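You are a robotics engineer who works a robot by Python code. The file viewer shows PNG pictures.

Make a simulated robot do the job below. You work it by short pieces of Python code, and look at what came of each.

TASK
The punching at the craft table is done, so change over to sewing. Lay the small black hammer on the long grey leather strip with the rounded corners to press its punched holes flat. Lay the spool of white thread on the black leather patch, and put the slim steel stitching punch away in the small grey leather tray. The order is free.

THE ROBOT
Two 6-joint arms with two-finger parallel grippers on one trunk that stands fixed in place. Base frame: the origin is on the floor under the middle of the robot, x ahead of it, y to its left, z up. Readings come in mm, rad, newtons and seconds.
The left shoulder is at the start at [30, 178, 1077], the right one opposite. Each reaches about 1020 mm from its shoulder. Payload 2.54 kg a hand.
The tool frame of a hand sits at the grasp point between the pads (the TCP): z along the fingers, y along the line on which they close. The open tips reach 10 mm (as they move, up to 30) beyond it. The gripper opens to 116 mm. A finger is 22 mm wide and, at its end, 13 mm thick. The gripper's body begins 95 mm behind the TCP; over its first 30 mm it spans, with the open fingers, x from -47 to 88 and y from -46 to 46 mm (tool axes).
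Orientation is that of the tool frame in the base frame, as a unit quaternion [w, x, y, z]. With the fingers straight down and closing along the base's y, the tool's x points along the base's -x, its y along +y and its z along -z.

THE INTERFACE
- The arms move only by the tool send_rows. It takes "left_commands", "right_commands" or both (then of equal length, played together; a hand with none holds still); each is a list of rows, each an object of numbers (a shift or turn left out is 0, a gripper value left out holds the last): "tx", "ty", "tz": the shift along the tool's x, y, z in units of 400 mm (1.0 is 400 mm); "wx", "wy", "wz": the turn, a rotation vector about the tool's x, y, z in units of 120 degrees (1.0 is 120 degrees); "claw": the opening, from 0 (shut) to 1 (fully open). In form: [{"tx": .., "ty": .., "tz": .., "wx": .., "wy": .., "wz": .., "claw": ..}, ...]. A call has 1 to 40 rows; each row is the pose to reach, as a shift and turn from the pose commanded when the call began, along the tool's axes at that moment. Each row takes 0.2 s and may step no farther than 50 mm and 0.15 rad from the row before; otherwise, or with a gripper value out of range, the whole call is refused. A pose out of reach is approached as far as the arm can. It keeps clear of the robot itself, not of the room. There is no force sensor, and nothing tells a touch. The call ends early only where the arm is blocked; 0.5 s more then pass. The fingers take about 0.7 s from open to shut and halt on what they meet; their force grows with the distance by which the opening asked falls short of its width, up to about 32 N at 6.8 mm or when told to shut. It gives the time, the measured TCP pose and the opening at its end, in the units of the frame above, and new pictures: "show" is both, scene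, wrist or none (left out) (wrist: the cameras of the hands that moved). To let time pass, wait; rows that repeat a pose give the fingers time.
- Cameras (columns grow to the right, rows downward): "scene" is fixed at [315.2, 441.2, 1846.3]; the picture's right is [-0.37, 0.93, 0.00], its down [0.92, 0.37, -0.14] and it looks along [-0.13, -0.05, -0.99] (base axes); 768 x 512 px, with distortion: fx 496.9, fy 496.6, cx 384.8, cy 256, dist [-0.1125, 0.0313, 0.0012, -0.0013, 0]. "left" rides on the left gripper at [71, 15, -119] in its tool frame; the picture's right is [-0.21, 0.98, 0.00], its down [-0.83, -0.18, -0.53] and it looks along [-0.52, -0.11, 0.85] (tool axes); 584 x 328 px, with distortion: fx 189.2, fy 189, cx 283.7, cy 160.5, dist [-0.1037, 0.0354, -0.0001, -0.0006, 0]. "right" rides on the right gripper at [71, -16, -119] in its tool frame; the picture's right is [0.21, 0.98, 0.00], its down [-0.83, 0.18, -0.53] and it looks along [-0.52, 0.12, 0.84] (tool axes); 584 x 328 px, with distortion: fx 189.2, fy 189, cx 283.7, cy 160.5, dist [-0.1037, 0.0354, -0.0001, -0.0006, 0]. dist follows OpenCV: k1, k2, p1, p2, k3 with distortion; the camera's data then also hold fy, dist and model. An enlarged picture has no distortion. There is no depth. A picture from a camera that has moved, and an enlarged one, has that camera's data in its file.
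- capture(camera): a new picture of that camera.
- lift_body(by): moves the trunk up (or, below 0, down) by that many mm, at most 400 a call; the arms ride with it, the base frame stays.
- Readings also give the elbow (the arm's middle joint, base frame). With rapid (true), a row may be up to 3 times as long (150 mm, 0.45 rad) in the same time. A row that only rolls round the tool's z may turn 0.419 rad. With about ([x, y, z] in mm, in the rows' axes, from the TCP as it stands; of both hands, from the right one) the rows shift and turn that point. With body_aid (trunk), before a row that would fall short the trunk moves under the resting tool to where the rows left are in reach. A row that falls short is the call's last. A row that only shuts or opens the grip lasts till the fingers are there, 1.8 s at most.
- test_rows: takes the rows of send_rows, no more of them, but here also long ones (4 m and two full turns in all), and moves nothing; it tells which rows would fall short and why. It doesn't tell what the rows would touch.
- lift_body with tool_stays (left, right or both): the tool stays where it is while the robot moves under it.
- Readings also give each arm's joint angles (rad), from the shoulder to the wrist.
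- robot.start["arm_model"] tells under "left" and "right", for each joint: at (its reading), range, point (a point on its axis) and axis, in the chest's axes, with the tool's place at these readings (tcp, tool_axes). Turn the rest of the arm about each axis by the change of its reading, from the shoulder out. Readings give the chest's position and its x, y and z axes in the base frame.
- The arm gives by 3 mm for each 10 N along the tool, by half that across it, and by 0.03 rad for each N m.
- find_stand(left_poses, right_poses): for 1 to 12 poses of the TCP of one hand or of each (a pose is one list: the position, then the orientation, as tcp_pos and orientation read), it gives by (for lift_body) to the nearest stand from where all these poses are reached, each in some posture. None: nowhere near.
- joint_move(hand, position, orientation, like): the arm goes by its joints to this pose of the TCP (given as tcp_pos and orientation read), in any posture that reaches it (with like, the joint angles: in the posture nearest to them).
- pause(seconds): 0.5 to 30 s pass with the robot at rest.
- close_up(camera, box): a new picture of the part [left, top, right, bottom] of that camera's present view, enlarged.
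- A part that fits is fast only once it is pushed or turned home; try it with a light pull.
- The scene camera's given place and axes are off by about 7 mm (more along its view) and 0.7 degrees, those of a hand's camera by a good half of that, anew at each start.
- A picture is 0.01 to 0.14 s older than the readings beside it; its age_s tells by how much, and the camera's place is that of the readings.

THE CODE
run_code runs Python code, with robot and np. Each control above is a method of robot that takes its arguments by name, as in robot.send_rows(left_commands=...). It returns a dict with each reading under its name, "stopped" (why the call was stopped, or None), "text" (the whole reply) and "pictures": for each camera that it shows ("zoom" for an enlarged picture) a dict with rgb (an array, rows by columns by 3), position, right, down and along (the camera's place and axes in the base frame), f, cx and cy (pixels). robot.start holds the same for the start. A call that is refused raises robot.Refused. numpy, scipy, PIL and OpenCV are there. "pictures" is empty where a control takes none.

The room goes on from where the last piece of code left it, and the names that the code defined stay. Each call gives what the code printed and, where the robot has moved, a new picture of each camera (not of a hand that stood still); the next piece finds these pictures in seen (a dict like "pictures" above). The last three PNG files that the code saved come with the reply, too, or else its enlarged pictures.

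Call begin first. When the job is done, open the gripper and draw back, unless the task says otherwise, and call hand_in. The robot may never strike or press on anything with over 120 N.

Request:
begin()

```text
The code runs in /workdir/runs/start0.
time: 0.0
left_tcp_pos: [37.3, 550.6, 1056.2]
left_orientation: [0.0, 0.0, 1.0, 0.001]
left_width: 115.9
left_joint angles: [1.552, -0.086, 0.0, 1.967, 0.0, 1.569, -1.552]
left_elbow: [30.4, 148.2, 1428.8]
right_tcp_pos: [482.5, 76.6, 990.9]
right_orientation: [-0.001, 0.0, 1.0, -0.001]
right_width: 115.9
right_joint angles: [-0.511, 0.396, 0.0, 2.105, 0.0, 1.571, 0.511]
right_elbow: [146.4, -110.5, 1402.1]
trunk travel left (down, up): [-125.0, 415.0]
chest position: [3.3, 1.8, 1075.9]
chest axes: [[1.0, 0.0, -0.0015], [0.0, 1.0, -0.0015], [0.0015, 0.0015, 1.0]]
at 0 s; pictures: scene, right, left
```

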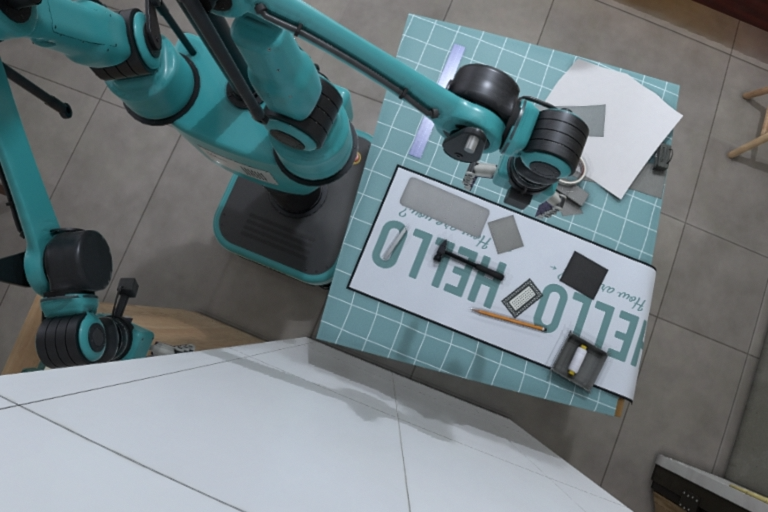

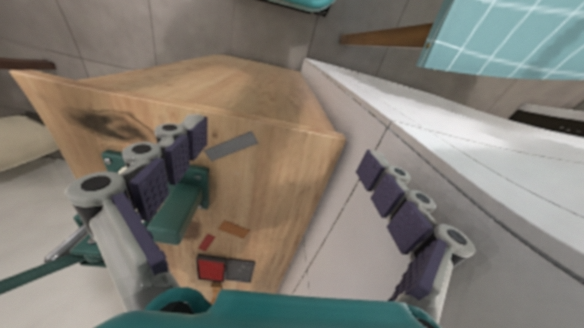

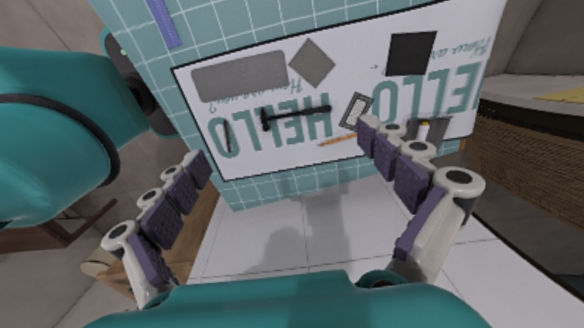

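```python
import json
print(robot.start.keys())
print(robot.start['arm_model'])
for k,v in robot.start['pictures'].items():
    print(k,{a:b for a,b in v.items() if a!='rgb'})
z1=robot.close_up(camera='scene',box=[340,140,532,332])
z2=robot.close_up(camera='scene',box=[490,220,682,412])
z3=robot.close_up(camera='scene',box=[500,40,692,232])
print(z1['text'])
```

```text
dict_keys(['stopped', 'text', 'time', 'left_tcp_pos', 'left_orientation', 'left_width', 'left_joint angles', 'left_elbow', 'right_tcp_pos', 'right_orientation', 'right_width', 'right_joint angles', 'right_elbow', 'trunk travel left (down, up)', 'chest position', 'chest axes', 'pictures', 'arm_model'])
{'left': {'at': [1.55142, -0.08604, 0.0, 1.96734, -0.00017, 1.56853, -1.55107], 'range': [[-2.25147, 2.25147], [-0.90757, 1.46608], [0.0, 0.0], [0.48869, 2.9147], [-2.86234, 2.86234], [-2.00713, 2.00713], [-3.00197, 3.00197]], 'point': [[28.6, 176.8, -162.1], [28.4, 176.5, 1.6], [28.0, 167.3, 107.3], [27.2, 145.7, 353.9], [33.3, 446.9, 228.3], [35.2, 546.8, 228.4], [35.3, 547.1, 163.4]], 'axis': [[-0.0015, -0.0015, 1.0], [0.0, 0.0, 0.0], [0.0, 0.0, 0.0], [0.0, 0.0, 0.0], [-0.0194, -0.9998, -0.0015], [-0.9998, 0.0194, -0.0014], [-0.0014, -0.0038, 1.0]], 'slides': [False, False, False, False, False, False, False], 'tcp': [35.6, 547.8, -16.6], 'tool_axes': [[-1.0, -0.0003, -0.0014], [-0.0003, 1.0, 0.0038], [0.0014, 0.0038, -1.0]]}, 'right': {'at': [-0.51138, 0.39549, 0.0, 2.10574, 0.00017, 1.5701, 0.51138], 'range': [[-2.25147, 2.25147], [-0.90757, 1.46608], [0.0, 0.0], [0.48869, 2.9147], [-2.86234, 2.86234], [-2.00713, 2.00713], [-3.00197, 3.00197]], 'point': [[28.6, -179.5, -162.7], [28.4, -179.7, 1.1], [63.9, -159.9, 99.1], [146.7, -113.5, 327.7], [391.8, 24.1, 161.9], [479.0, 73.1, 162.1], [479.2, 73.2, 97.1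]], 'axis': [[0.0015, 0.0015, -1.0], [0.0, 0.0, 0.0], [0.0, 0.0, 0.0], [0.0, 0.0, 0.0], [0.8721, 0.4893, 0.002], [-0.4893, 0.8721, 0.0006], [0.0021, 0.0019, -1.0]], 'slides': [False, False, False, False, False, False, False], 'tcp': [479.6, 73.5, -82.9], 'tool_axes': [[-1.0, 0.0, -0.0021], [0.0, 1.0, 0.0019], [0.0021, 0.0019, -1.0]]}}
scene {'position': array([ 315.2,  441.2, 1846.3]), 'right': array([-0.3733,  0.9277,  0.    ]), 'down': array([ 0.9185,  0.3696, -0.1408]), 'along': array([-0.1306, -0.0526, -0.99  ]), 'f': 496.9, 'cx': 384.8, 'cy': 256.0, 'fy': 496.6, 'dist': array([-0.1125,  0.0313,  0.0012, -0.0013,  0.    ]), 'model': 'radial', 'age_s': 0.063}
right {'position': array([ 412.3,   61.5, 1111.1]), 'right': array([-0.2152,  0.9766, -0.0013]), 'down': array([0.826 , 0.1828, 0.5332]), 'along': array([ 0.521 ,  0.1137, -0.8459]), 'f': 189.2, 'cx': 283.7, 'cy': 160.5, 'fy': 189.0, 'dist': array([-1.037e-01,  3.540e-02, -1.000e-04, -6.000e-04,  0.000e+00]), 'model': 'radial', 'age_s': 0.027}
left {'position': array([ -30.9,  565.5, 1175.1]), 'right': array([2.153e-01, 9.766e-01, 4.000e-04]), 'down': array([ 0.826 , -0.1823,  0.5335]), 'along': array([ 0.521 , -0.1145, -0.8458]), 'f': 189.2, 'cx': 283.7, 'cy': 160.5, 'fy': 189.0, 'dist': array([-1.037e-01,  3.540e-02, -1.000e-04, -6.000e-04,  0.000e+00]), 'model': 'radial', 'age_s': 0.02}
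2.62 times; it has an f, cx and cy of its own
at 0 s; pictures: 002_zoom.png, 003_zoom.png, 004_zoom.png
```

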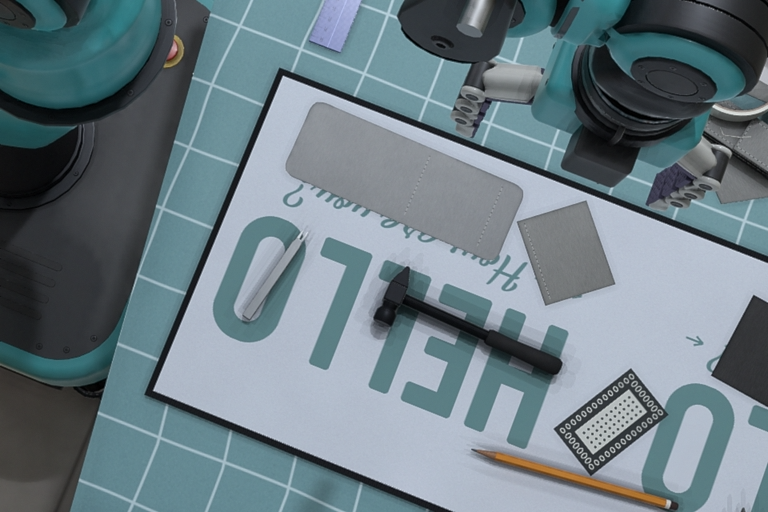

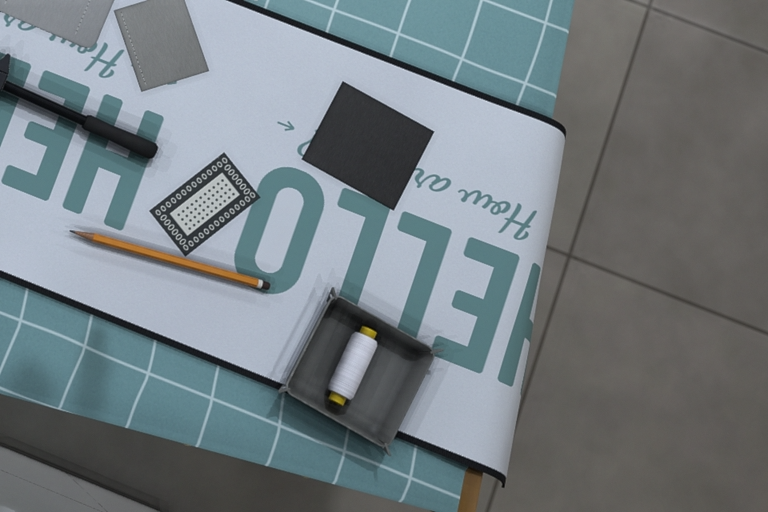

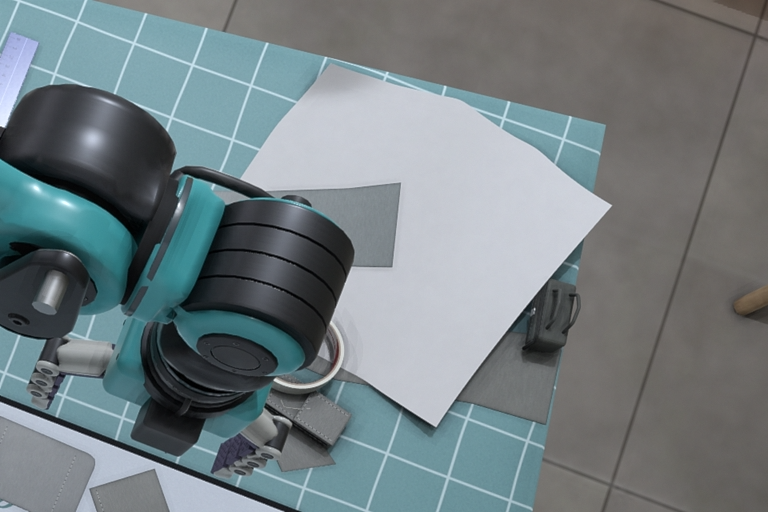

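```python
import cv2
from PIL import Image
from scipy.spatial.transform import Rotation as Rot
np.set_printoptions(precision=3,suppress=True,linewidth=150)
def ray(p,u,v):
    K=np.array([[p['f'],0,p['cx']],[0,p.get('fy',p['f']),p['cy']],[0,0,1.]])
    d=p.get('dist',None)
    if d is None: d=np.zeros(5)
    xy=cv2.undistortPointsIter(np.array([[[u,v]]],float),K,np.array(d,float),None,None,(cv2.TERM_CRITERIA_COUNT|cv2.TERM_CRITERIA_EPS,100,1e-9))[0,0]
    r=xy[0]*np.array(p['right'])+xy[1]*np.array(p['down'])+np.array(p['along'])
    return np.array(p['position'],float), r/np.linalg.norm(r)
def onz(p,u,v,z):
    o,r=ray(p,u,v); return o+r*(z-o[2])/r[2]
def proj(p,X):
    X=np.array(X,float)-p['position']
    c=np.array([X@p['right'],X@p['down'],X@p['along']])
    K=np.array([[p['f'],0,p['cx']],[0,p.get('fy',p['f']),p['cy']],[0,0,1.]])
    d=p.get('dist',None)
    if d is None: d=np.zeros(5)
    return cv2.projectPoints(c.reshape(1,1,3),np.zeros(3),np.zeros(3),K,np.array(d,float))[0].ravel()
def tri(*obs):
    A=np.zeros((3,3));b=np.zeros(3);rs=[]
    for p,u,v in obs:
        o,r=ray(p,u,v);M=np.eye(3)-np.outer(r,r);A+=M;b+=M@o;rs.append((o,M))
    X=np.linalg.solve(A,b)
    return X,[round(float(np.linalg.norm(M@(X-o))),1) for o,M in rs]
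Z1=z1['pictures']['zoom'];Z2=z2['pictures']['zoom'];Z3=z3['pictures']['zoom']
print({a:b for a,b in Z1.items() if a!='rgb'})
l1=robot.close_up(camera='left',box=[160,20,360,190])['pictures']['zoom']
l2=robot.close_up(camera='left',box=[320,0,520,170])['pictures']['zoom']
print({a:b for a,b in l1.items() if a!='rgb'}, l1['rgb'].shape)
```

```text
{'position': array([ 315.2,  441.2, 1846.3]), 'right': array([-0.373,  0.928,  0.   ]), 'down': array([ 0.918,  0.37 , -0.141]), 'along': array([-0.131, -0.053, -0.99 ]), 'f': 1303.6, 'cx': 246.5, 'cy': 309.9, 'age_s': 0.063}
{'position': array([ -30.9,  565.5, 1175.1]), 'right': array([0.215, 0.977, 0.   ]), 'down': array([ 0.826, -0.182,  0.533]), 'along': array([ 0.521, -0.115, -0.846]), 'f': 340.0, 'cx': 338.2, 'cy': 271.8, 'age_s': 0.02} (327, 584, 3)
at 0 s; pictures: 005_zoom.png, 006_zoom.png
```

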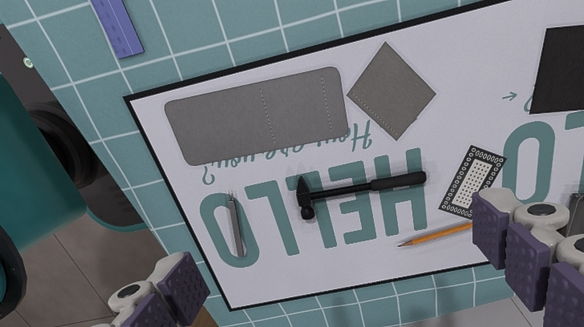

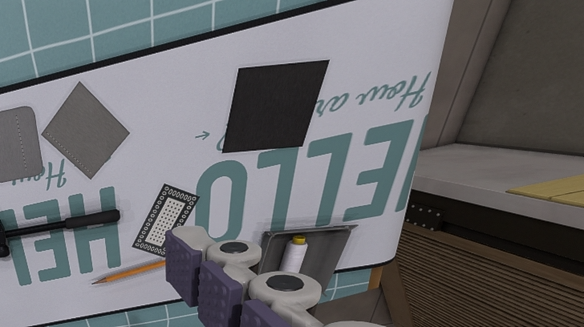

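```python
for name,a,b in [('mat c1',(Z1,280,69),(l1,123,97)),('mat c2',(Z1,146,394),(l1,229,311)),
 ('sq top',(Z1,585,201),(l1,386,41)),('sq r',(Z1,615,285),(l1,436,94)),('sq b',(Z1,547,305),(l1,396,141)),('sq l',(Z1,517,221),(l1,346,94)),
 ('pencil tip',(Z1,472,450),(l1,397,246)),
 ('blk1',(Z2,343,82),(l2,239,67)),('blk2',(Z2,434,131),(l2,329,60)),('blk3',(Z2,394,209),(l2,303,146)),('blk4',(Z2,302,159),(l2,221,152)),
 ('ham end',(Z1,562,368),(l1,426,177)),('punch tip',(Z1,305,231),(l1,231,191)),('punch end',(Z1,246,319),(l1,241,256)),
 ('spool top',(Z2,369,329),(l2,299,238)),('tray c1',(Z2,333,291),(l2,263,232)),('tray c2',(Z2,433,349),(l2,355,227))]:
    print(name,*tri(a,b))
```

```text
mat c1 [-41.454 328.192 752.525] [5.5, 5.5]
mat c2 [266.115 327.499 752.263] [4.6, 4.6]
sq top [-34.332 621.188 722.755] [0.8, 0.8]
sq r [ 28.704 669.465 730.937] [0.6, 0.6]
sq b [ 68.814 617.988 739.32 ] [2.0, 2.0]
sq l [  6.865 569.148 732.25 ] [2.5, 2.5]
pencil tip [209.413 600.641 746.026] [2.1, 2.1]
blk1 [ -9.037 786.948 728.917] [1.8, 1.8]
blk2 [  4.938 872.569 739.378] [2.2, 2.2]
blk3 [ 84.587 860.183 743.001] [1.9, 1.9]
blk4 [ 72.101 772.881 734.31 ] [0.7, 0.7]
ham end [117.174 647.283 750.09 ] [1.2, 1.2]
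punch tip [ 84.958 400.773 744.233] [3.8, 3.8]
punch end [175.856 381.987 751.815] [4.2, 4.2]
spool top [193.    865.62  760.356] [1.3, 1.3]
tray c1 [175.323 824.692 757.487] [2.1, 2.1]
tray c2 [188.04  919.172 771.004] [4.3, 4.3]
at 0 s; pictures: none, as the robot has not moved
```

```python
S0=robot.start['pictures']['scene']
print('wall corner',onz(S0,307,338,0),onz(S0,420,382,0))
def q2R(q): return Rot.from_quat([q[1],q[2],q[3],q[0]]).as_matrix()
def R2q(R):
    x,y,z,w=Rot.from_matrix(R).as_quat(); return [w,x,y,z]
RD=np.diag([-1.,1,-1])
def Rz(d): return Rot.from_euler('z',d,degrees=True).as_matrix()
def Ry(d): return Rot.from_euler('y',d,degrees=True).as_matrix()
def Rx(d): return Rot.from_euler('x',d,degrees=True).as_matrix()
last=robot.start
cmdP=np.array(last['left_tcp_pos'],float); cmdR=q2R(last['left_orientation'])
def mkrows(P,R,claw=None,step=40,astep=0.12,hold=0,ease=True):
    dp=cmdR.T@(np.array(P,float)-cmdP); rv=Rot.from_matrix(cmdR.T@R).as_rotvec()
    n=max(1,int(np.ceil(max(np.linalg.norm(dp)/step,np.linalg.norm(rv)/astep))))
    if ease and n>1:
        w=np.array([0.4]+[1.0]*(n-1)+[0.6,0.25]); ss=np.cumsum(w)/w.sum()
    else: ss=np.arange(1,n+1)/n
    rows=[]
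    for s in list(ss)+[1.0]*hold:
        t=dp*s/400; w=rv*s/np.radians(120)
        r=dict(tx=float(t[0]),ty=float(t[1]),tz=float(t[2]),wx=float(w[0]),wy=float(w[1]),wz=float(w[2]))
        if claw is not None: r['claw']=float(claw)
        rows.append(r)
    return rows
def status(r):
    P=np.array(r['left_tcp_pos']);R=q2R(r['left_orientation'])
    print('t',r['time'],'P',P,'err',P-cmdP,'rerr',np.degrees(Rot.from_matrix(R@cmdR.T).as_rotvec()),'w',r['left_width'],'J',r['left_joint angles'],'chest',r.get('chest position'),'stop',r['stopped'])
def go(P,R=None,claw=None,step=40,astep=0.12,hold=0,show='none',ease=True):
    global cmdP,cmdR,last
    if R is None: R=cmdR
    rows=mkrows(P,R,claw,step,astep,hold,ease)
    assert len(rows)<=40,len(rows)
    r=robot.send_rows(left_commands=rows,show=show)
    last=r
    cmdP=np.array(P,float);cmdR=R.copy()
    status(r)
    if r['stopped']:
        print(r['text']); raise RuntimeError('stopped')
    return r
def test(P,R):
    rows=mkrows(P,R,step=80,astep=0.3,ease=False)
    r=robot.test_rows(left_commands=rows); print(r['text'])
views=[]
def snap(tag=''):
    r=robot.capture(camera='left'); p=r['pictures']['left']
    p['tcpP']=np.array(last['left_tcp_pos']);p['tcpR']=q2R(last['left_orientation']);p['tag']=tag
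    views.append(p); return p
def zoom(box,cam='left',name=None):
    r=robot.close_up(camera=cam,box=[int(b) for b in box]); p=r['pictures']['zoom']
    p['tcpP']=np.array(last['left_tcp_pos']);p['tcpR']=q2R(last['left_orientation'])
    if name: Image.fromarray(p['rgb']).save(name)
    return p
test([220,865,800],RD)
test([130,390,770],RD)
test([40,825,770],RD)
r=go([90,500,930],RD)
print(r['text'])
```

```text
wall corner [461.837 191.221   0.   ] [454.516 635.781   0.   ]
every row is in reach
left hand would fall short: row 4, 5 (row 4: joint 3 at its end (1 is at the shoulder); short by 32.0 mm and 0.0 rad; the last pose is in reach with the trunk moved by -100.0 mm; with body_aid the robot looks for a place from which the rows are in reach)
every row is in reach
t 2.8 P [ 91.8 499.1 929.8] err [ 1.8 -0.9 -0.2] rerr [0.115 0.    0.   ] w 115.9 J [1.384, 0.052, 0.0, 2.457, -0.002, 1.569, -1.382] chest [3.5, 1.7, 1075.9] stop None
time: 2.8
left_tcp_pos: [91.8, 499.1, 929.8]
left_orientation: [0.0, 0.0, 1.0, 0.001]
left_width: 115.9
left_joint angles: [1.384, 0.052, 0.0, 2.457, -0.002, 1.569, -1.382]
left_elbow: [31.3, 197.3, 1432.7]
right_tcp_pos: [482.9, 76.8, 990.9]
right_orientation: [-0.001, 0.0, 1.0, -0.001]
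right_width: 115.9
right_joint angles: [-0.511, 0.398, 0.0, 2.105, 0.0, 1.571, 0.511]
right_elbow: [146.4, -110.5, 1402.1]
left joints allow a turn about the tool's z of: [1.571, -4.363]
trunk travel left (down, up): [-125.0, 415.0]
chest position: [3.5, 1.7, 1075.9]
chest axes: [[1.0, 0.0, -0.0017], [0.0, 1.0, -0.0014], [0.0017, 0.0014, 1.0]]
at 3 s; pictures: scene, left
```

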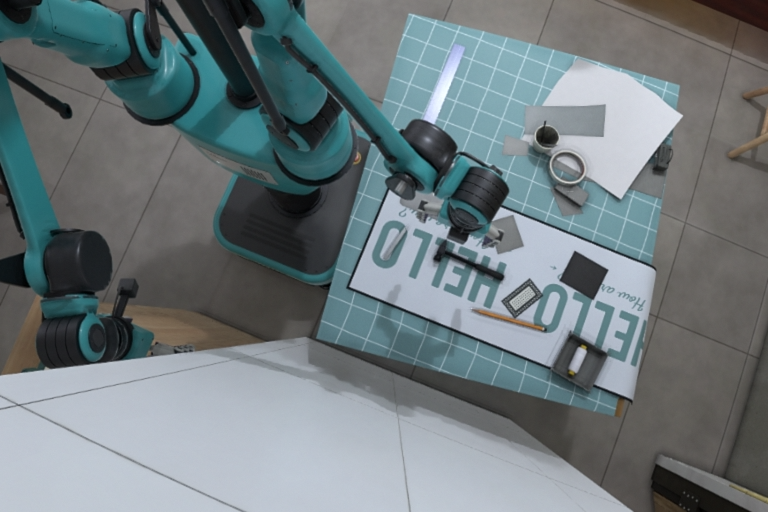

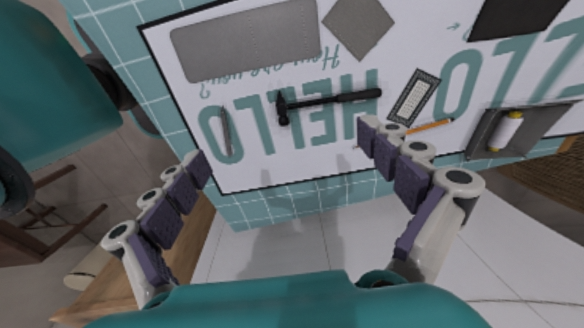

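```python
a=zoom([490,80,630,220],'scene')
b=zoom([150,0,400,170])
c=zoom([450,70,584,180])
```

```text
at 3 s; pictures: 012_zoom.png, 013_zoom.png, 014_zoom.png
```

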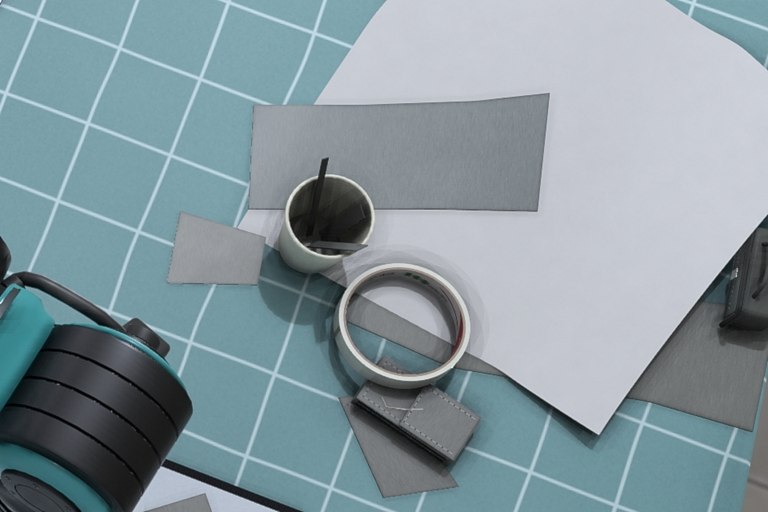

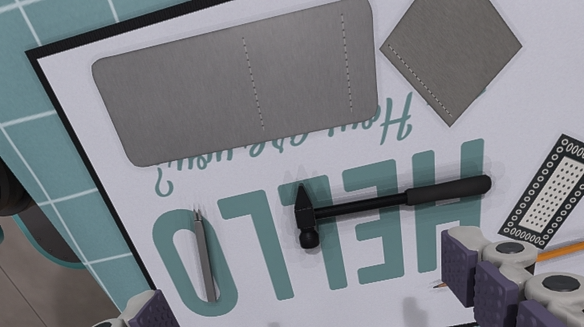

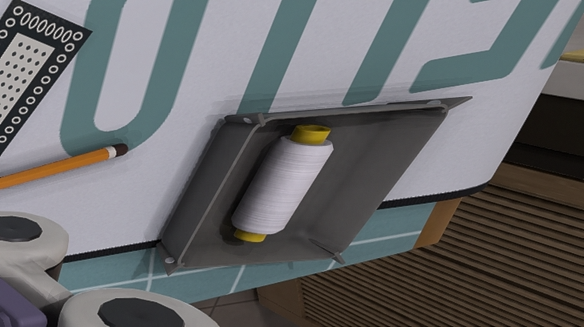

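```python
r=robot.lift_body(by=-100,tool_stays='both'); last=r; status(r); print(r['right_tcp_pos'],r['right_elbow'])
poses=[([90,500,900],RD),([160,480,880],Ry(25)@RD),([60,560,880],Rz(-40)@RD),([100,450,880],Rz(45)@RD),([140,640,890],Rx(20)@Ry(10)@RD),([140,520,890],Rx(-20)@Ry(10)@RD)]
for P,R in poses: test(P,R)
```

```text
t 4.7 P [ 92.3 498.7 931. ] err [ 2.3 -1.3  1. ] rerr [0.115 0.115 0.   ] w 115.9 J [1.382, -0.187, 0.0, 2.042, -0.002, 1.571, -1.382] chest [1.9, 1.7, 977.4] stop None
[483.7, 76.9, 991.6] [119.5, -130.5, 1318.2]
every row is in reach
every row is in reach
every row is in reach
every row is in reach
every row is in reach
every row is in reach
at 5 s; pictures: scene
```

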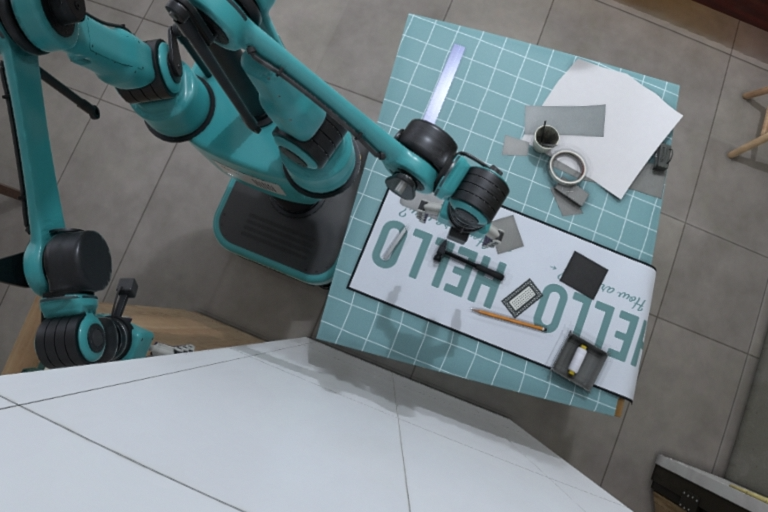

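```python
cmdP=np.array([90,500,930.])+np.array([0.5,-0.4,1.2])
cal=[]
for i,(P,R) in enumerate(poses):
    go(P,R,hold=2)
    f=snap(str(i))
    zs=[zoom(bx) for bx in ([90,0,330,135],[260,0,500,135],[170,90,410,225])]
    cal.append((f,zs))
im=np.vstack([np.hstack([cal[2*j][0]['rgb'],cal[2*j+1][0]['rgb']]) for j in range(3)])
Image.fromarray(im).save('cal.png')
```

```text
t 5.8 P [ 91.4 499.9 900.7] err [ 1.4 -0.1  0.7] rerr [0.115 0.115 0.   ] w 115.9 J [1.386, -0.129, 0.0, 2.166, -0.002, 1.569, -1.386] chest [1.9, 1.8, 977.5] stop None
t 7.5 P [161.3 479.3 878.4] err [ 1.3 -0.7 -1.6] rerr [ 0.224  0.294 -0.05 ] w 115.9 J [0.908, 0.127, 0.0, 2.342, -0.356, 1.833, -0.953] chest [2.4, 1.9, 977.5] stop None
t 9.8 P [ 60.2 559.5 878.2] err [ 0.2 -0.5 -1.8] rerr [ 0.108 -0.039  0.122] w 115.9 J [1.497, 0.077, 0.0, 2.253, 0.002, 1.567, -2.194] chest [1.9, 2.1, 977.5] stop None
t 13.3 P [101.  449.8 878.4] err [ 1.  -0.2 -1.6] rerr [-0.088  0.212 -0.078] w 115.9 J [1.314, -0.229, 0.0, 2.22, -0.002, 1.573, -0.531] chest [1.9, 1.6, 977.5] stop None
t 16.0 P [141.7 641.5 888.2] err [ 1.7  1.5 -1.8] rerr [-0.011  0.154 -0.104] w 115.9 J [1.19, 0.168, 0.0, 2.272, -0.3, 1.319, -1.122] chest [2.1, 2.1, 977.5] stop None
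t 18.3 P [141.5 519.  889. ] err [ 1.5 -1.  -1. ] rerr [0.123 0.153 0.095] w 115.9 J [1.223, 0.264, 0.0, 2.241, -0.054, 1.951, -1.264] chest [2.2, 2.2, 977.5] stop None
at 18 s; pictures: scene, left, cal.png
```

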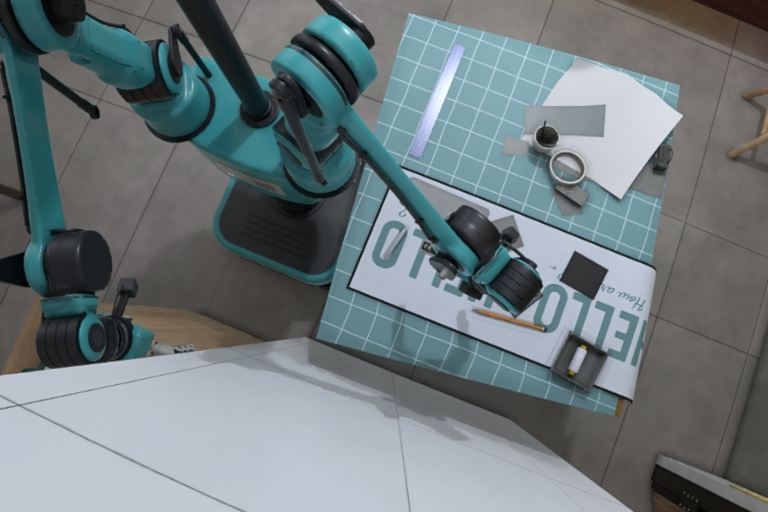

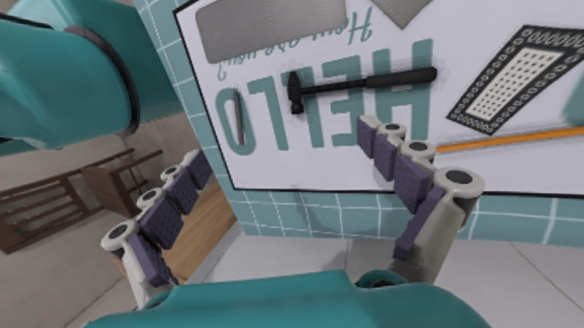

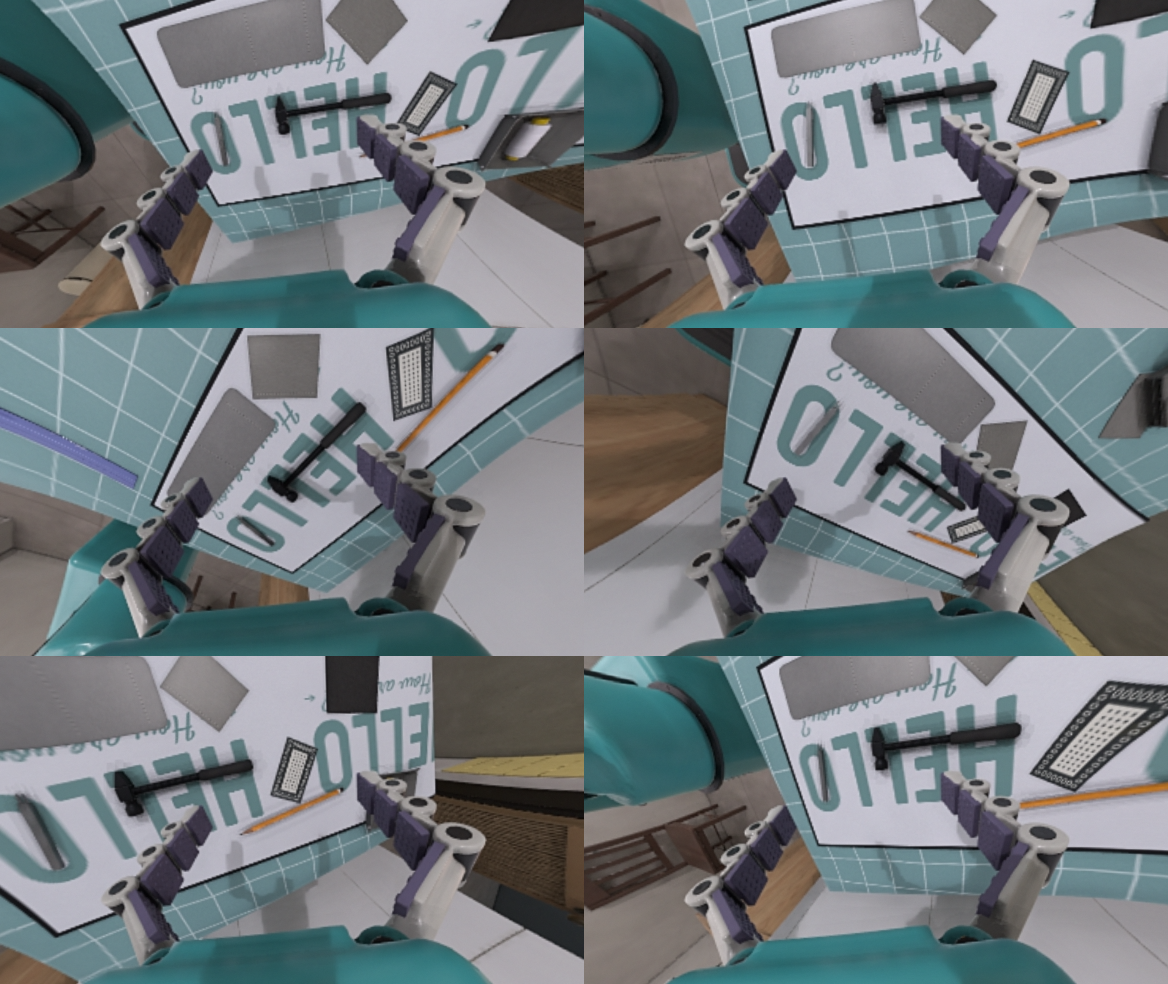

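```python
from scipy.optimize import least_squares
def camR(p): 
    M=np.column_stack([p['right'],p['down'],p['along']]); U,_,Vt=np.linalg.svd(M); return U@Vt
def Kof(p): return np.array([[p['f'],0,p['cx']],[0,p.get('fy',p['f']),p['cy']],[0,0,1.]])
def dof(p):
    d=p.get('dist',None); return np.zeros(5) if d is None else np.array(d,float)
def projN(p,X):
    c=(X-p['position'])@camR(p)
    x=c[:,0]/c[:,2];y=c[:,1]/c[:,2];k1,k2,p1,p2,k3=dof(p);r2=x*x+y*y
    s=1+k1*r2+k2*r2*r2
    xd=x*s+2*p1*x*y+p2*(r2+2*x*x);yd=y*s+p1*(r2+2*y*y)+2*p2*x*y
    uv=np.column_stack([p['f']*xd+p['cx'],p.get('fy',p['f'])*yd+p['cy']])
    uv[c[:,2]<=0]=-1e4
    return uv
def ortho(p,z,x0,x1,y0,y1,res=0.5):
    xs=np.arange(x0,x1,res);ys=np.arange(y0,y1,res)
    X,Y=np.meshgrid(xs,ys,indexing='ij')
    uv=projN(p,np.column_stack([X.ravel(),Y.ravel(),np.full(X.size,z)])).astype(np.float32)
    mx=uv[:,0].reshape(X.shape);my=uv[:,1].reshape(X.shape)
    im=cv2.remap(p['rgb'],mx,my,cv2.INTER_CUBIC)
    h,w=p['rgb'].shape[:2]
    m=(mx>3)&(mx<w-4)&(my>3)&(my<h-4)
    return im,m
def normpts(p,uv):
    xy=cv2.undistortPointsIter(uv.reshape(-1,1,2).astype(float),Kof(p),dof(p),None,None,(3,100,1e-9)).reshape(-1,2)
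    return np.column_stack([xy,np.ones(len(xy))])
B=(-60,280,320,900);res=0.5;z0=742
sift=cv2.SIFT_create(contrastThreshold=0.02)
feats=[]
for vi,(f,zs) in enumerate(cal):
    for p in zs:
        im,m=ortho(p,z0,*B,res)
        g=cv2.cvtColor(im,cv2.COLOR_RGB2GRAY)
        m=cv2.erode(m.astype(np.uint8),np.ones((15,15),np.uint8))
        feats.append((vi,p,g,m))
matches=[]
for i,(va,pa,ga,ma) in enumerate(feats):
    ma2=cv2.erode(ma,np.ones((25,25),np.uint8))
    c=cv2.goodFeaturesToTrack(ga,150,0.03,14,mask=ma2,blockSize=9)
    if c is None: continue
    c=np.round(c.reshape(-1,2)).astype(int)
    for j,(vb,pb,gb,mb) in enumerate(feats):
        if vb<=va: continue
        for (u,v) in c:
            h=16;s=30
            if u-h-s<0 or v-h-s<0 or u+h+s>=ga.shape[1] or v+h+s>=ga.shape[0]: continue
            if not mb[v-h:v+h,u-h:u+h].all(): continue
            T=ga[v-h:v+h+1,u-h:u+h+1]
            if T.min()<45 and np.mean(T<60)>0.02: continue
            M=cv2.matchTemplate(gb[v-h-s:v+h+s+1,u-h-s:u+h+s+1],T,cv2.TM_CCOEFF_NORMED)
            _,mx,_,(bu,bv)=cv2.minMaxLoc(M)
            if mx<0.92 or bu in(0,2*s) or bv in (0,2*s): continue
            du=0.5*(M[bv,bu-1]-M[bv,bu+1])/(M[bv,bu-1]-2*M[bv,bu]+M[bv,bu+1]);dv=0.5*(M[bv-1,bu]-M[bv+1,bu])/(M[bv-1,bu]-2*M[bv,bu]+M[bv+1,bu])
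            Xa=np.array([[B[0]+v*res,B[2]+u*res,z0]]);Xb=np.array([[B[0]+(v+bv-s+dv)*res,B[2]+(u+bu-s+du)*res,z0]])
            ra=((Xa-pa['position'])@camR(pa))[0];rb=((Xb-pb['position'])@camR(pb))[0]
            matches.append((va,vb,ra/ra[2],rb/rb[2]))
print(len(matches))
VA=np.array([m[0] for m in matches]);VB=np.array([m[1] for m in matches]);RA=np.array([m[2] for m in matches]);RB=np.array([m[3] for m in matches])
CR=np.array([camR(c[0]) for c in cal]);CP=np.array([c[0]['position'] for c in cal])
def hit(x,V,Rr):
    dR=Rot.from_rotvec(x[:3]).as_matrix()
    n=len(CR)
    e=x[9:].reshape(n,6)
    Rs=np.array([Rot.from_rotvec(e[k,:3]).as_matrix()@CR[k]@dR for k in range(n)]);Ps=CP+CR@x[3:6]+e[:,3:]
    d=np.einsum('nij,nj->ni',Rs[V],Rr);o=Ps[V]
    nn=np.array([-x[7],-x[8],1]);c0=x[6]-x[7]*100-x[8]*550
    t=(c0-o@nn)/(d@nn)
    return o+d*t[:,None]
def fun(x):
    e=x[9:].reshape(-1,6)
    return np.concatenate([((hit(x,VA,RA)-hit(x,VB,RB))[:,:2]).ravel()/0.6,x[:3]/0.01,x[3:6]/4,x[7:9]/0.002,(e[:,:3]/0.001).ravel(),(e[:,3:]/0.2).ravel()])
x0=np.zeros(9+6*len(cal));x0[6]=742
sol=least_squares(fun,x0,loss='soft_l1',x_scale='jac')
x=sol.x;print(np.degrees(x[:3]),x[3:6],x[6],x[7:9]);print(x[9:].reshape(-1,6)*[57,57,57,1,1,1])
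d=np.linalg.norm((hit(x,VA,RA)-hit(x,VB,RB)),axis=1);print(np.percentile(d,[25,50,75,90]))
print(np.sqrt(np.diag(np.linalg.inv(sol.jac.T@sol.jac)))[:9])
```

```text
1204
[0.11  0.229 0.355] [4.029 3.679 6.659] 754.3437524113747 [-0.001  0.001]
[[-0.006  0.055 -0.028  0.098  0.069 -0.832]
 [ 0.117  0.022  0.038 -0.065  0.861  0.094]
 [-0.033 -0.03   0.026  0.154 -0.053 -0.029]
 [ 0.034 -0.028 -0.167 -0.054  0.045  0.173]
 [-0.077  0.025  0.041 -0.198 -1.913 -0.4  ]
 [ 0.028 -0.021 -0.01   0.046 -0.056  0.503]]
[0.07  0.125 0.196 0.339]
[0.001 0.002 0.002 0.521 0.524 1.695 0.719 0.001 0.001]
at 18 s; pictures: none, as the robot has not moved
```

```python
good=d<0.5
VA,VB,RA,RB=VA[good],VB[good],RA[good],RB[good]
for sp,sr in [(0.3,0.001),(0.7,0.002),(1.0,0.004)]:
    def fun(x):
        e=x[9:].reshape(-1,6)
        return np.concatenate([((hit(x,VA,RA)-hit(x,VB,RB))[:,:2]).ravel()/0.5,x[:3]/0.006,x[3:6]/np.array([2.5,2.5,4]),x[7:9]/0.001,(e[:,:3]/sr).ravel(),(e[:,3:]/sp).ravel()])
    sol=least_squares(fun,x0,x_scale='jac');x=sol.x
    print(sp,np.degrees(x[:3]),x[3:6],x[6],x[7:9],np.sqrt(np.diag(np.linalg.inv(sol.jac.T@sol.jac)))[:9])
    if sp==0.7: XC=x.copy(); print(x[9:].reshape(-1,6)*[57,57,57,1,1,1])
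def corr(p):
    q=dict(p);R=camR(p);R2=R@Rot.from_rotvec(XC[:3]).as_matrix()
    q['position']=p['position']+R@XC[3:6];q['right'],q['down'],q['along']=R2.T
    return q
ZT=XC[6]
def grid(im,x0,x1,y0,y1,res,st=20):
    im=im.copy()
    for xx in range(int(np.ceil(x0/st))*st,int(x1),st):
        v=int(round((xx-x0)/res)); cv2.line(im,(0,v),(8,v),(255,0,0),1); cv2.putText(im,str(xx),(10,v+4),0,0.4,(255,0,0),1)
        for yy in range(int(np.ceil(y0/st))*st,int(y1),st):
            u=int(round((yy-y0)/res)); cv2.circle(im,(u,v),1,(255,0,0),-1)
    for yy in range(int(np.ceil(y0/st))*st,int(y1),st):
        u=int(round((yy-y0)/res)); cv2.putText(im,str(yy),(u-12,12),0,0.35,(255,0,0),1)
    return im
def omap(ps,z,x0,x1,y0,y1,res=0.4,st=20,name='o.png'):
    if isinstance(ps,dict): ps=[ps]
    out=None
    for p in ps:
        im,m=ortho(corr(p),z,x0,x1,y0,y1,res)
        if out is None: out=im
        else: out[m]=im[m]
    out=grid(out,x0,x1,y0,y1,res,st)
    if name: Image.fromarray(out).save(name)
    return out
omap([cal[1][0]]+cal[1][1],ZT,-60,260,320,760,0.4)
```

```text
0.3 [0.085 0.2   0.296] [3.582 3.702 3.468] 753.834122028304 [-0. -0.] [0.001 0.001 0.001 0.359 0.447 0.625 0.685 0.001 0.001]
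0.7 [0.071 0.191 0.236] [3.438 3.449 3.964] 753.6215205575905 [-0. -0.] [0.001 0.002 0.002 0.693 0.851 1.235 1.384 0.001 0.001]
[[-0.01   0.087 -0.025  0.258  0.047 -0.479]
 [ 0.055 -0.023  0.036  0.232  0.876  0.038]
 [ 0.012 -0.051  0.042 -0.11  -0.383  0.038]
 [-0.01  -0.037 -0.12  -0.658 -0.129  0.402]
 [-0.064  0.01   0.06  -0.157 -0.06  -0.507]
 [ 0.071 -0.046 -0.001  0.435 -0.352  0.508]]
1.0 [0.051 0.194 0.185] [3.212 3.191 4.224] 753.5597096369048 [-0. -0.] [0.002 0.002 0.003 0.936 1.119 1.64  1.874 0.001 0.001]
at 18 s; pictures: o.png
```

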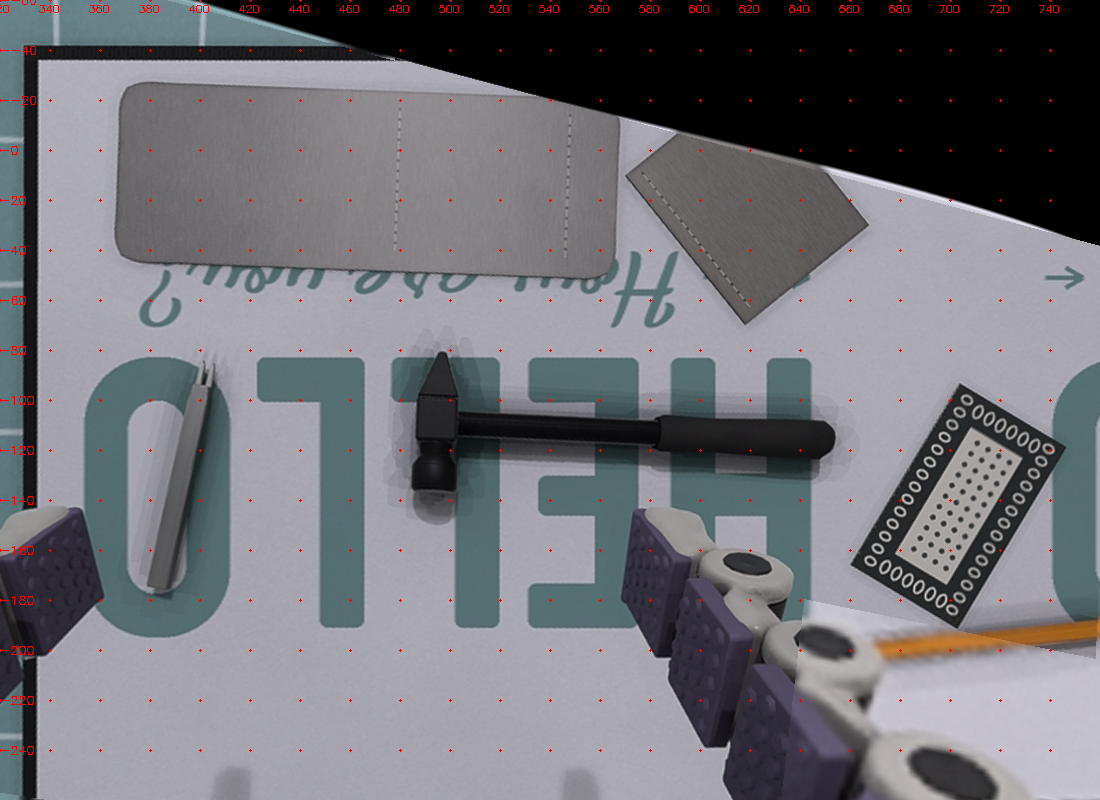

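```python
go([200,800,900],Ry(15)@RD,hold=2)
tA=snap(); tAz=[zoom([180,0,420,135]),]
uv=proj(corr(tA),[215,865,765]); tAs=zoom([uv[0]-70,uv[1]-50,uv[0]+70,uv[1]+50],name='a.png')
go([210,880,890],Ry(10)@RD,hold=2)
tB=snap(); uv=proj(corr(tB),[215,865,765]); tBs=zoom([uv[0]-70,uv[1]-55,uv[0]+70,uv[1]+55],name='b.png')
omap([tB,tBs],ZT,0,320,740,980,0.4)
```

```text
t 20.7 P [200.2 799.1 898.8] err [ 0.2 -0.9 -1.2] rerr [-0.212  0.174  0.144] w 115.9 J [1.213, 0.778, 0.0, 1.855, -0.246, 1.665, -1.222] chest [2.2, 2.8, 977.4] stop None
t 22.7 P [210.7 879.4 887.7] err [ 0.7 -0.6 -2.3] rerr [-0.094  0.098  0.238] w 115.9 J [1.264, 1.056, 0.0, 1.634, -0.166, 1.625, -1.264] chest [2.2, 3.0, 977.4] stop None
at 23 s; pictures: scene, left, a.png, b.png, o.png
```

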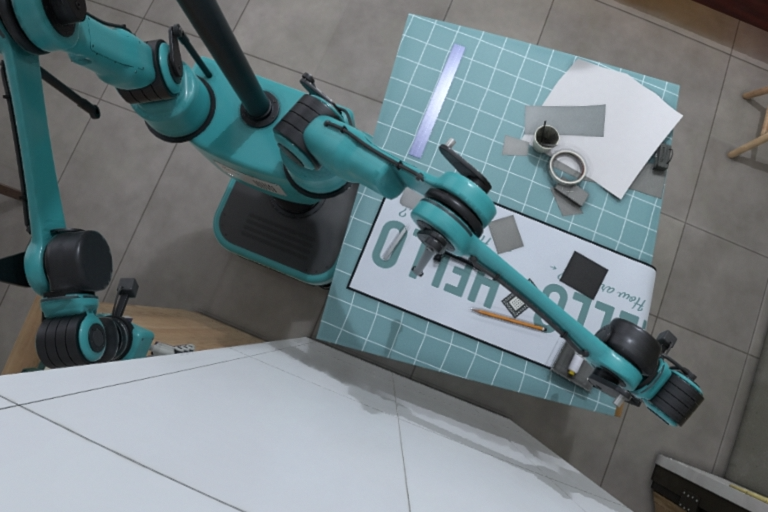

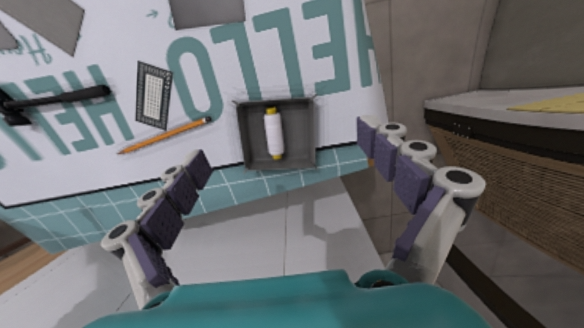

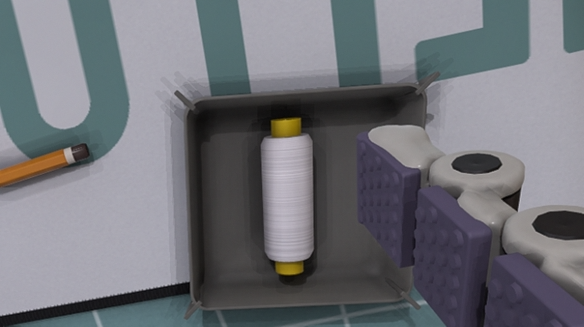

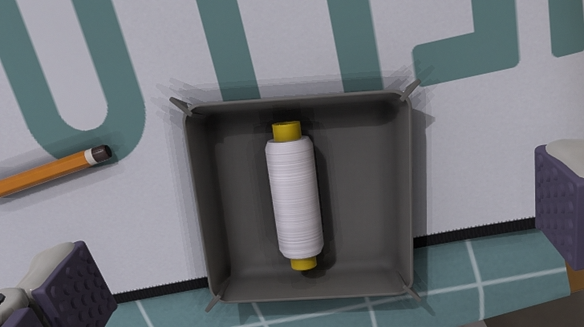

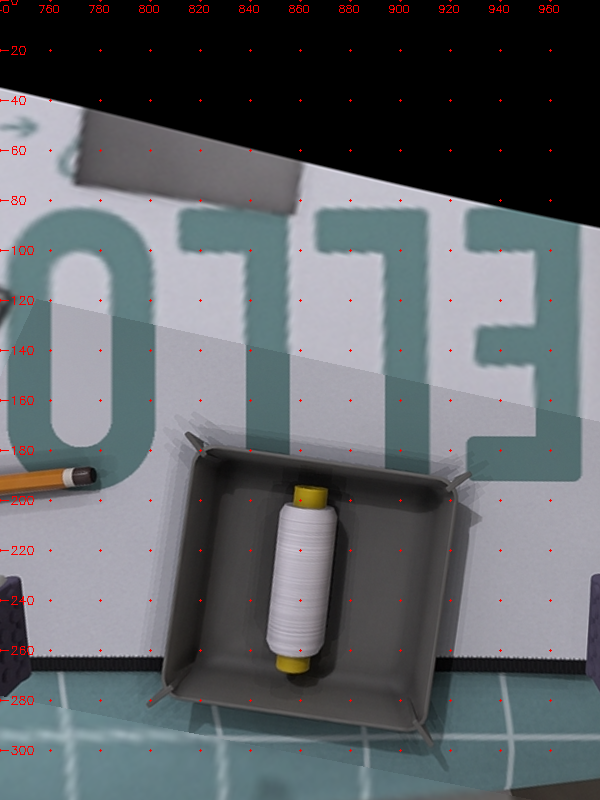

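```python
A,Bv=corr(tAs),corr(tBs)
for n,a,b in [('ear1',(176,92),(170,98)),('ear2',(438,72),(419,81)),('ear3',(186,318),(208,310)),('ear4',(424,312),(424,304)),
  ('rim1',(193,110),(190,114)),('rim2',(420,93),(404,97)),('rim3',(198,303),(219,298)),('rim4',(405,297),(408,291)),
  ('cap1 top',(286,119),(286,123)),('cap2 top',(290,274),(304,270)),('cap1/thread',(286,137),(288,140)),('cap2/thread',(289,261),(302,258))]:
    print(n,*tri((A,*a),(Bv,*b)))
# finger views
go([150,700,930],RD,hold=1)
fv={}
for cl in [1,0.6,0.45,0.3,0.15,0.0]:
    go(cmdP,claw=cl,hold=4)
    fv[cl]=(snap(),zoom([170,70,400,200]),last['left_width'])
im=np.vstack([np.hstack([fv[a][1]['rgb'],fv[b][1]['rgb']]) for a,b in [(1,0.6),(0.45,0.3),(0.15,0.0)]])
Image.fromarray(im).save('f.png');print(im.shape)
```

```text
ear1 [172.015 823.13  781.206] [0.6, 0.6]
ear2 [186.415 924.602 781.335] [1.0, 1.0]
ear3 [270.664 809.398 778.296] [0.5, 0.5]
ear4 [285.603 912.508 782.554] [0.5, 0.5]
rim1 [180.242 828.706 778.794] [0.4, 0.4]
rim2 [192.241 917.928 779.784] [0.2, 0.2]
rim3 [265.489 816.1   776.962] [1.0, 1.0]
rim4 [278.807 906.287 779.145] [0.8, 0.8]
cap1 top [192.683 866.76  770.852] [0.7, 0.7]
cap2 top [260.982 859.352 772.748] [0.9, 0.9]
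cap1/thread [200.082 865.866 770.461] [0.7, 0.7]
cap2/thread [254.867 859.746 772.464] [0.9, 0.9]
t 24.5 P [149.6 697.8 929.6] err [-0.4 -2.2 -0.4] rerr [0.    0.344 0.115] w 115.9 J [1.344, 0.382, 0.0, 1.983, -0.003, 1.571, -1.34] chest [1.1, 1.7, 977.7] stop None
t 25.6 P [149.4 698.3 929.8] err [-0.6 -1.7 -0.2] rerr [-0.115  0.115  0.115] w 115.9 J [1.347, 0.38, 0.0, 1.983, 0.002, 1.567, -1.344] chest [1.1, 1.8, 977.7] stop None
t 27.2 P [149.5 697.8 929.3] err [-0.5 -2.2 -0.7] rerr [-0.115  0.229  0.115] w 68.9 J [1.346, 0.38, 0.0, 1.983, 0.0, 1.571, -1.344] chest [1.1, 1.8, 977.7] stop None
t 28.6 P [150.6 698.4 928.3] err [ 0.6 -1.6 -1.7] rerr [-0.115  0.229  0.115] w 52.4 J [1.346, 0.384, 0.0, 1.983, 0.0, 1.571, -1.344] chest [1.1, 1.8, 977.7] stop None
t 30.0 P [149.8 695.7 929.3] err [-0.2 -4.3 -0.7] rerr [-0.229  0.229  0.   ] w 34.4 J [1.346, 0.382, 0.0, 1.983, -0.002, 1.573, -1.344] chest [1.1, 1.8, 977.7] stop None
t 31.6 P [149.4 697.9 927.7] err [-0.6 -2.1 -2.3] rerr [-0.344  0.229  0.   ] w 17.4 J [1.346, 0.384, 0.0, 1.981, -0.002, 1.574, -1.344] chest [1.1, 1.8, 977.7] stop None
t 33.2 P [149.7 697.5 927.8] err [-0.3 -2.5 -2.2] rerr [-0.115 -0.229  0.115] w 0.2 J [1.347, 0.38, 0.0, 1.983, 0.005, 1.569, -1.346] chest [1.1, 1.8, 977.7] stop None
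(981, 1168, 3)
at 33 s; pictures: scene, left, f.png
```

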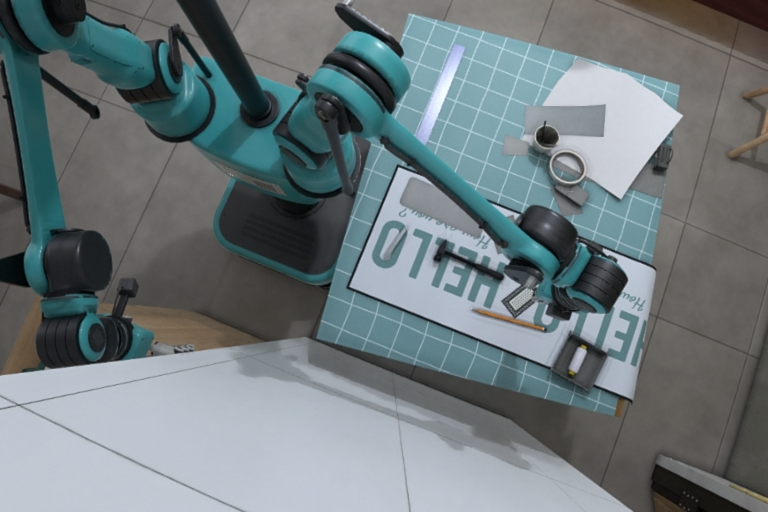

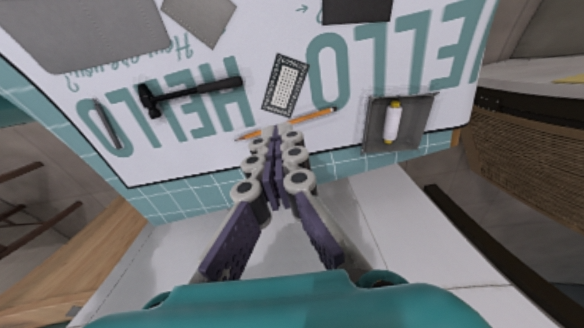

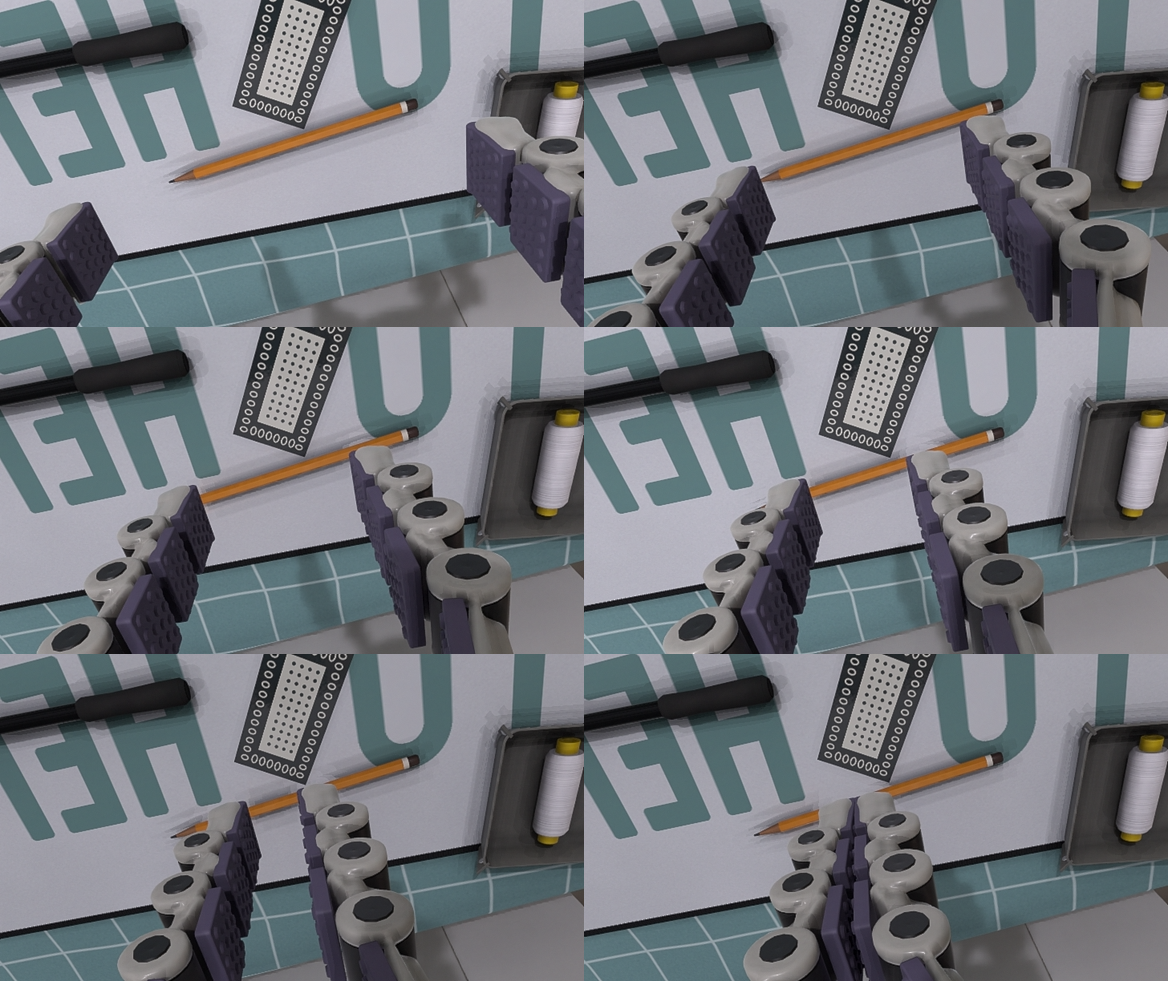

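```python
def toolcam(p):
    q=corr(p);R=p['tcpR'];t=dict(q)
    t['position']=R.T@(q['position']-p['tcpP'])
    for k in ['right','down','along']: t[k]=R.T@q[k]
    return t
for cl in fv: print(cl,toolcam(fv[cl][1])['position'],toolcam(fv[cl][1])['along'])
# nominal tool-frame camera (averaged)
TCp=np.mean([toolcam(v)['position'] for v in views],0)
TCR=Rot.from_matrix([camR(toolcam(v)) for v in views]).mean().as_matrix()
print(TCp,TCR)
def tcam(p):
    t=dict(p);t['position']=TCp;t['right'],t['down'],t['along']=TCR.T;return t
def wcam(p,P,R):
    t=dict(p);t['position']=np.array(P)+R@TCp;t['right'],t['down'],t['along']=(R@TCR).T;return t
def onx(p,u,v,x):
    o,r=ray(p,u,v); return o+r*(x-o[0])/r[0]
pts={1:[(90,202),(467,122)],0.6:[(757-584,166),(961-584,122)],0.45:[(197,486-327),(350,452-327)],0.3:[(805-584,479-327),(906-584,458-327)],0.15:[(246,801-654),(297,789-654)],0.0:[(853-584,798-654),(855-584,798-654)]}
for cl in pts:
    t=tcam(fv[cl][1]); print(cl,fv[cl][2],[onx(t,*uv,11) for uv in pts[cl]])
t=tcam(fv[1][1]);print('far corners',onx(t,118,256,-11),onx(t,467,190,-11))
t=tcam(fv[0.6][1]);print('far corners',onx(t,776-584,218,-11))
t=tcam(fv[0.3][1]);print('far corners',onx(t,822-584,534-327,-11))
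```

```text
1 [  64.053   15.984 -117.199] [-0.524 -0.11   0.845]
0.6 [  64.19    16.181 -117.157] [-0.524 -0.111  0.844]
0.45 [  64.995   16.379 -118.146] [-0.523 -0.112  0.845]
0.3 [  64.83    18.623 -117.586] [-0.523 -0.108  0.846]
0.15 [  63.833   17.465 -118.906] [-0.521 -0.109  0.846]
0.0 [  64.243   15.886 -119.289] [-0.52  -0.11   0.847]
[  64.409   16.741 -118.042] [[-0.216 -0.825 -0.522]
 [ 0.976 -0.185 -0.111]
 [-0.005 -0.534  0.846]]
1 115.9 [array([ 11.   , -57.762,   6.138]), array([11.   , 58.083,  7.545])]
0.6 68.9 [array([ 11.   , -33.859,  21.621]), array([11.   , 34.793, 22.311])]
0.45 52.4 [array([ 11.   , -25.724,  23.359]), array([11.   , 26.378, 24.712])]
0.3 34.4 [array([ 11.   , -17.528,  25.109]), array([11.   , 17.096, 24.67 ])]
0.15 17.4 [array([11.   , -8.762, 24.816]), array([11.   ,  8.729, 25.869])]
0.0 0.2 [array([11.   , -0.775, 23.105]), array([11.   , -0.086, 22.726])]
far corners [-11.    -58.538   7.407] [-11.     57.69    6.977]
far corners [-11.    -35.161  24.029]
far corners [-11.    -17.853  25.491]
at 33 s; pictures: none, as the robot has not moved
```

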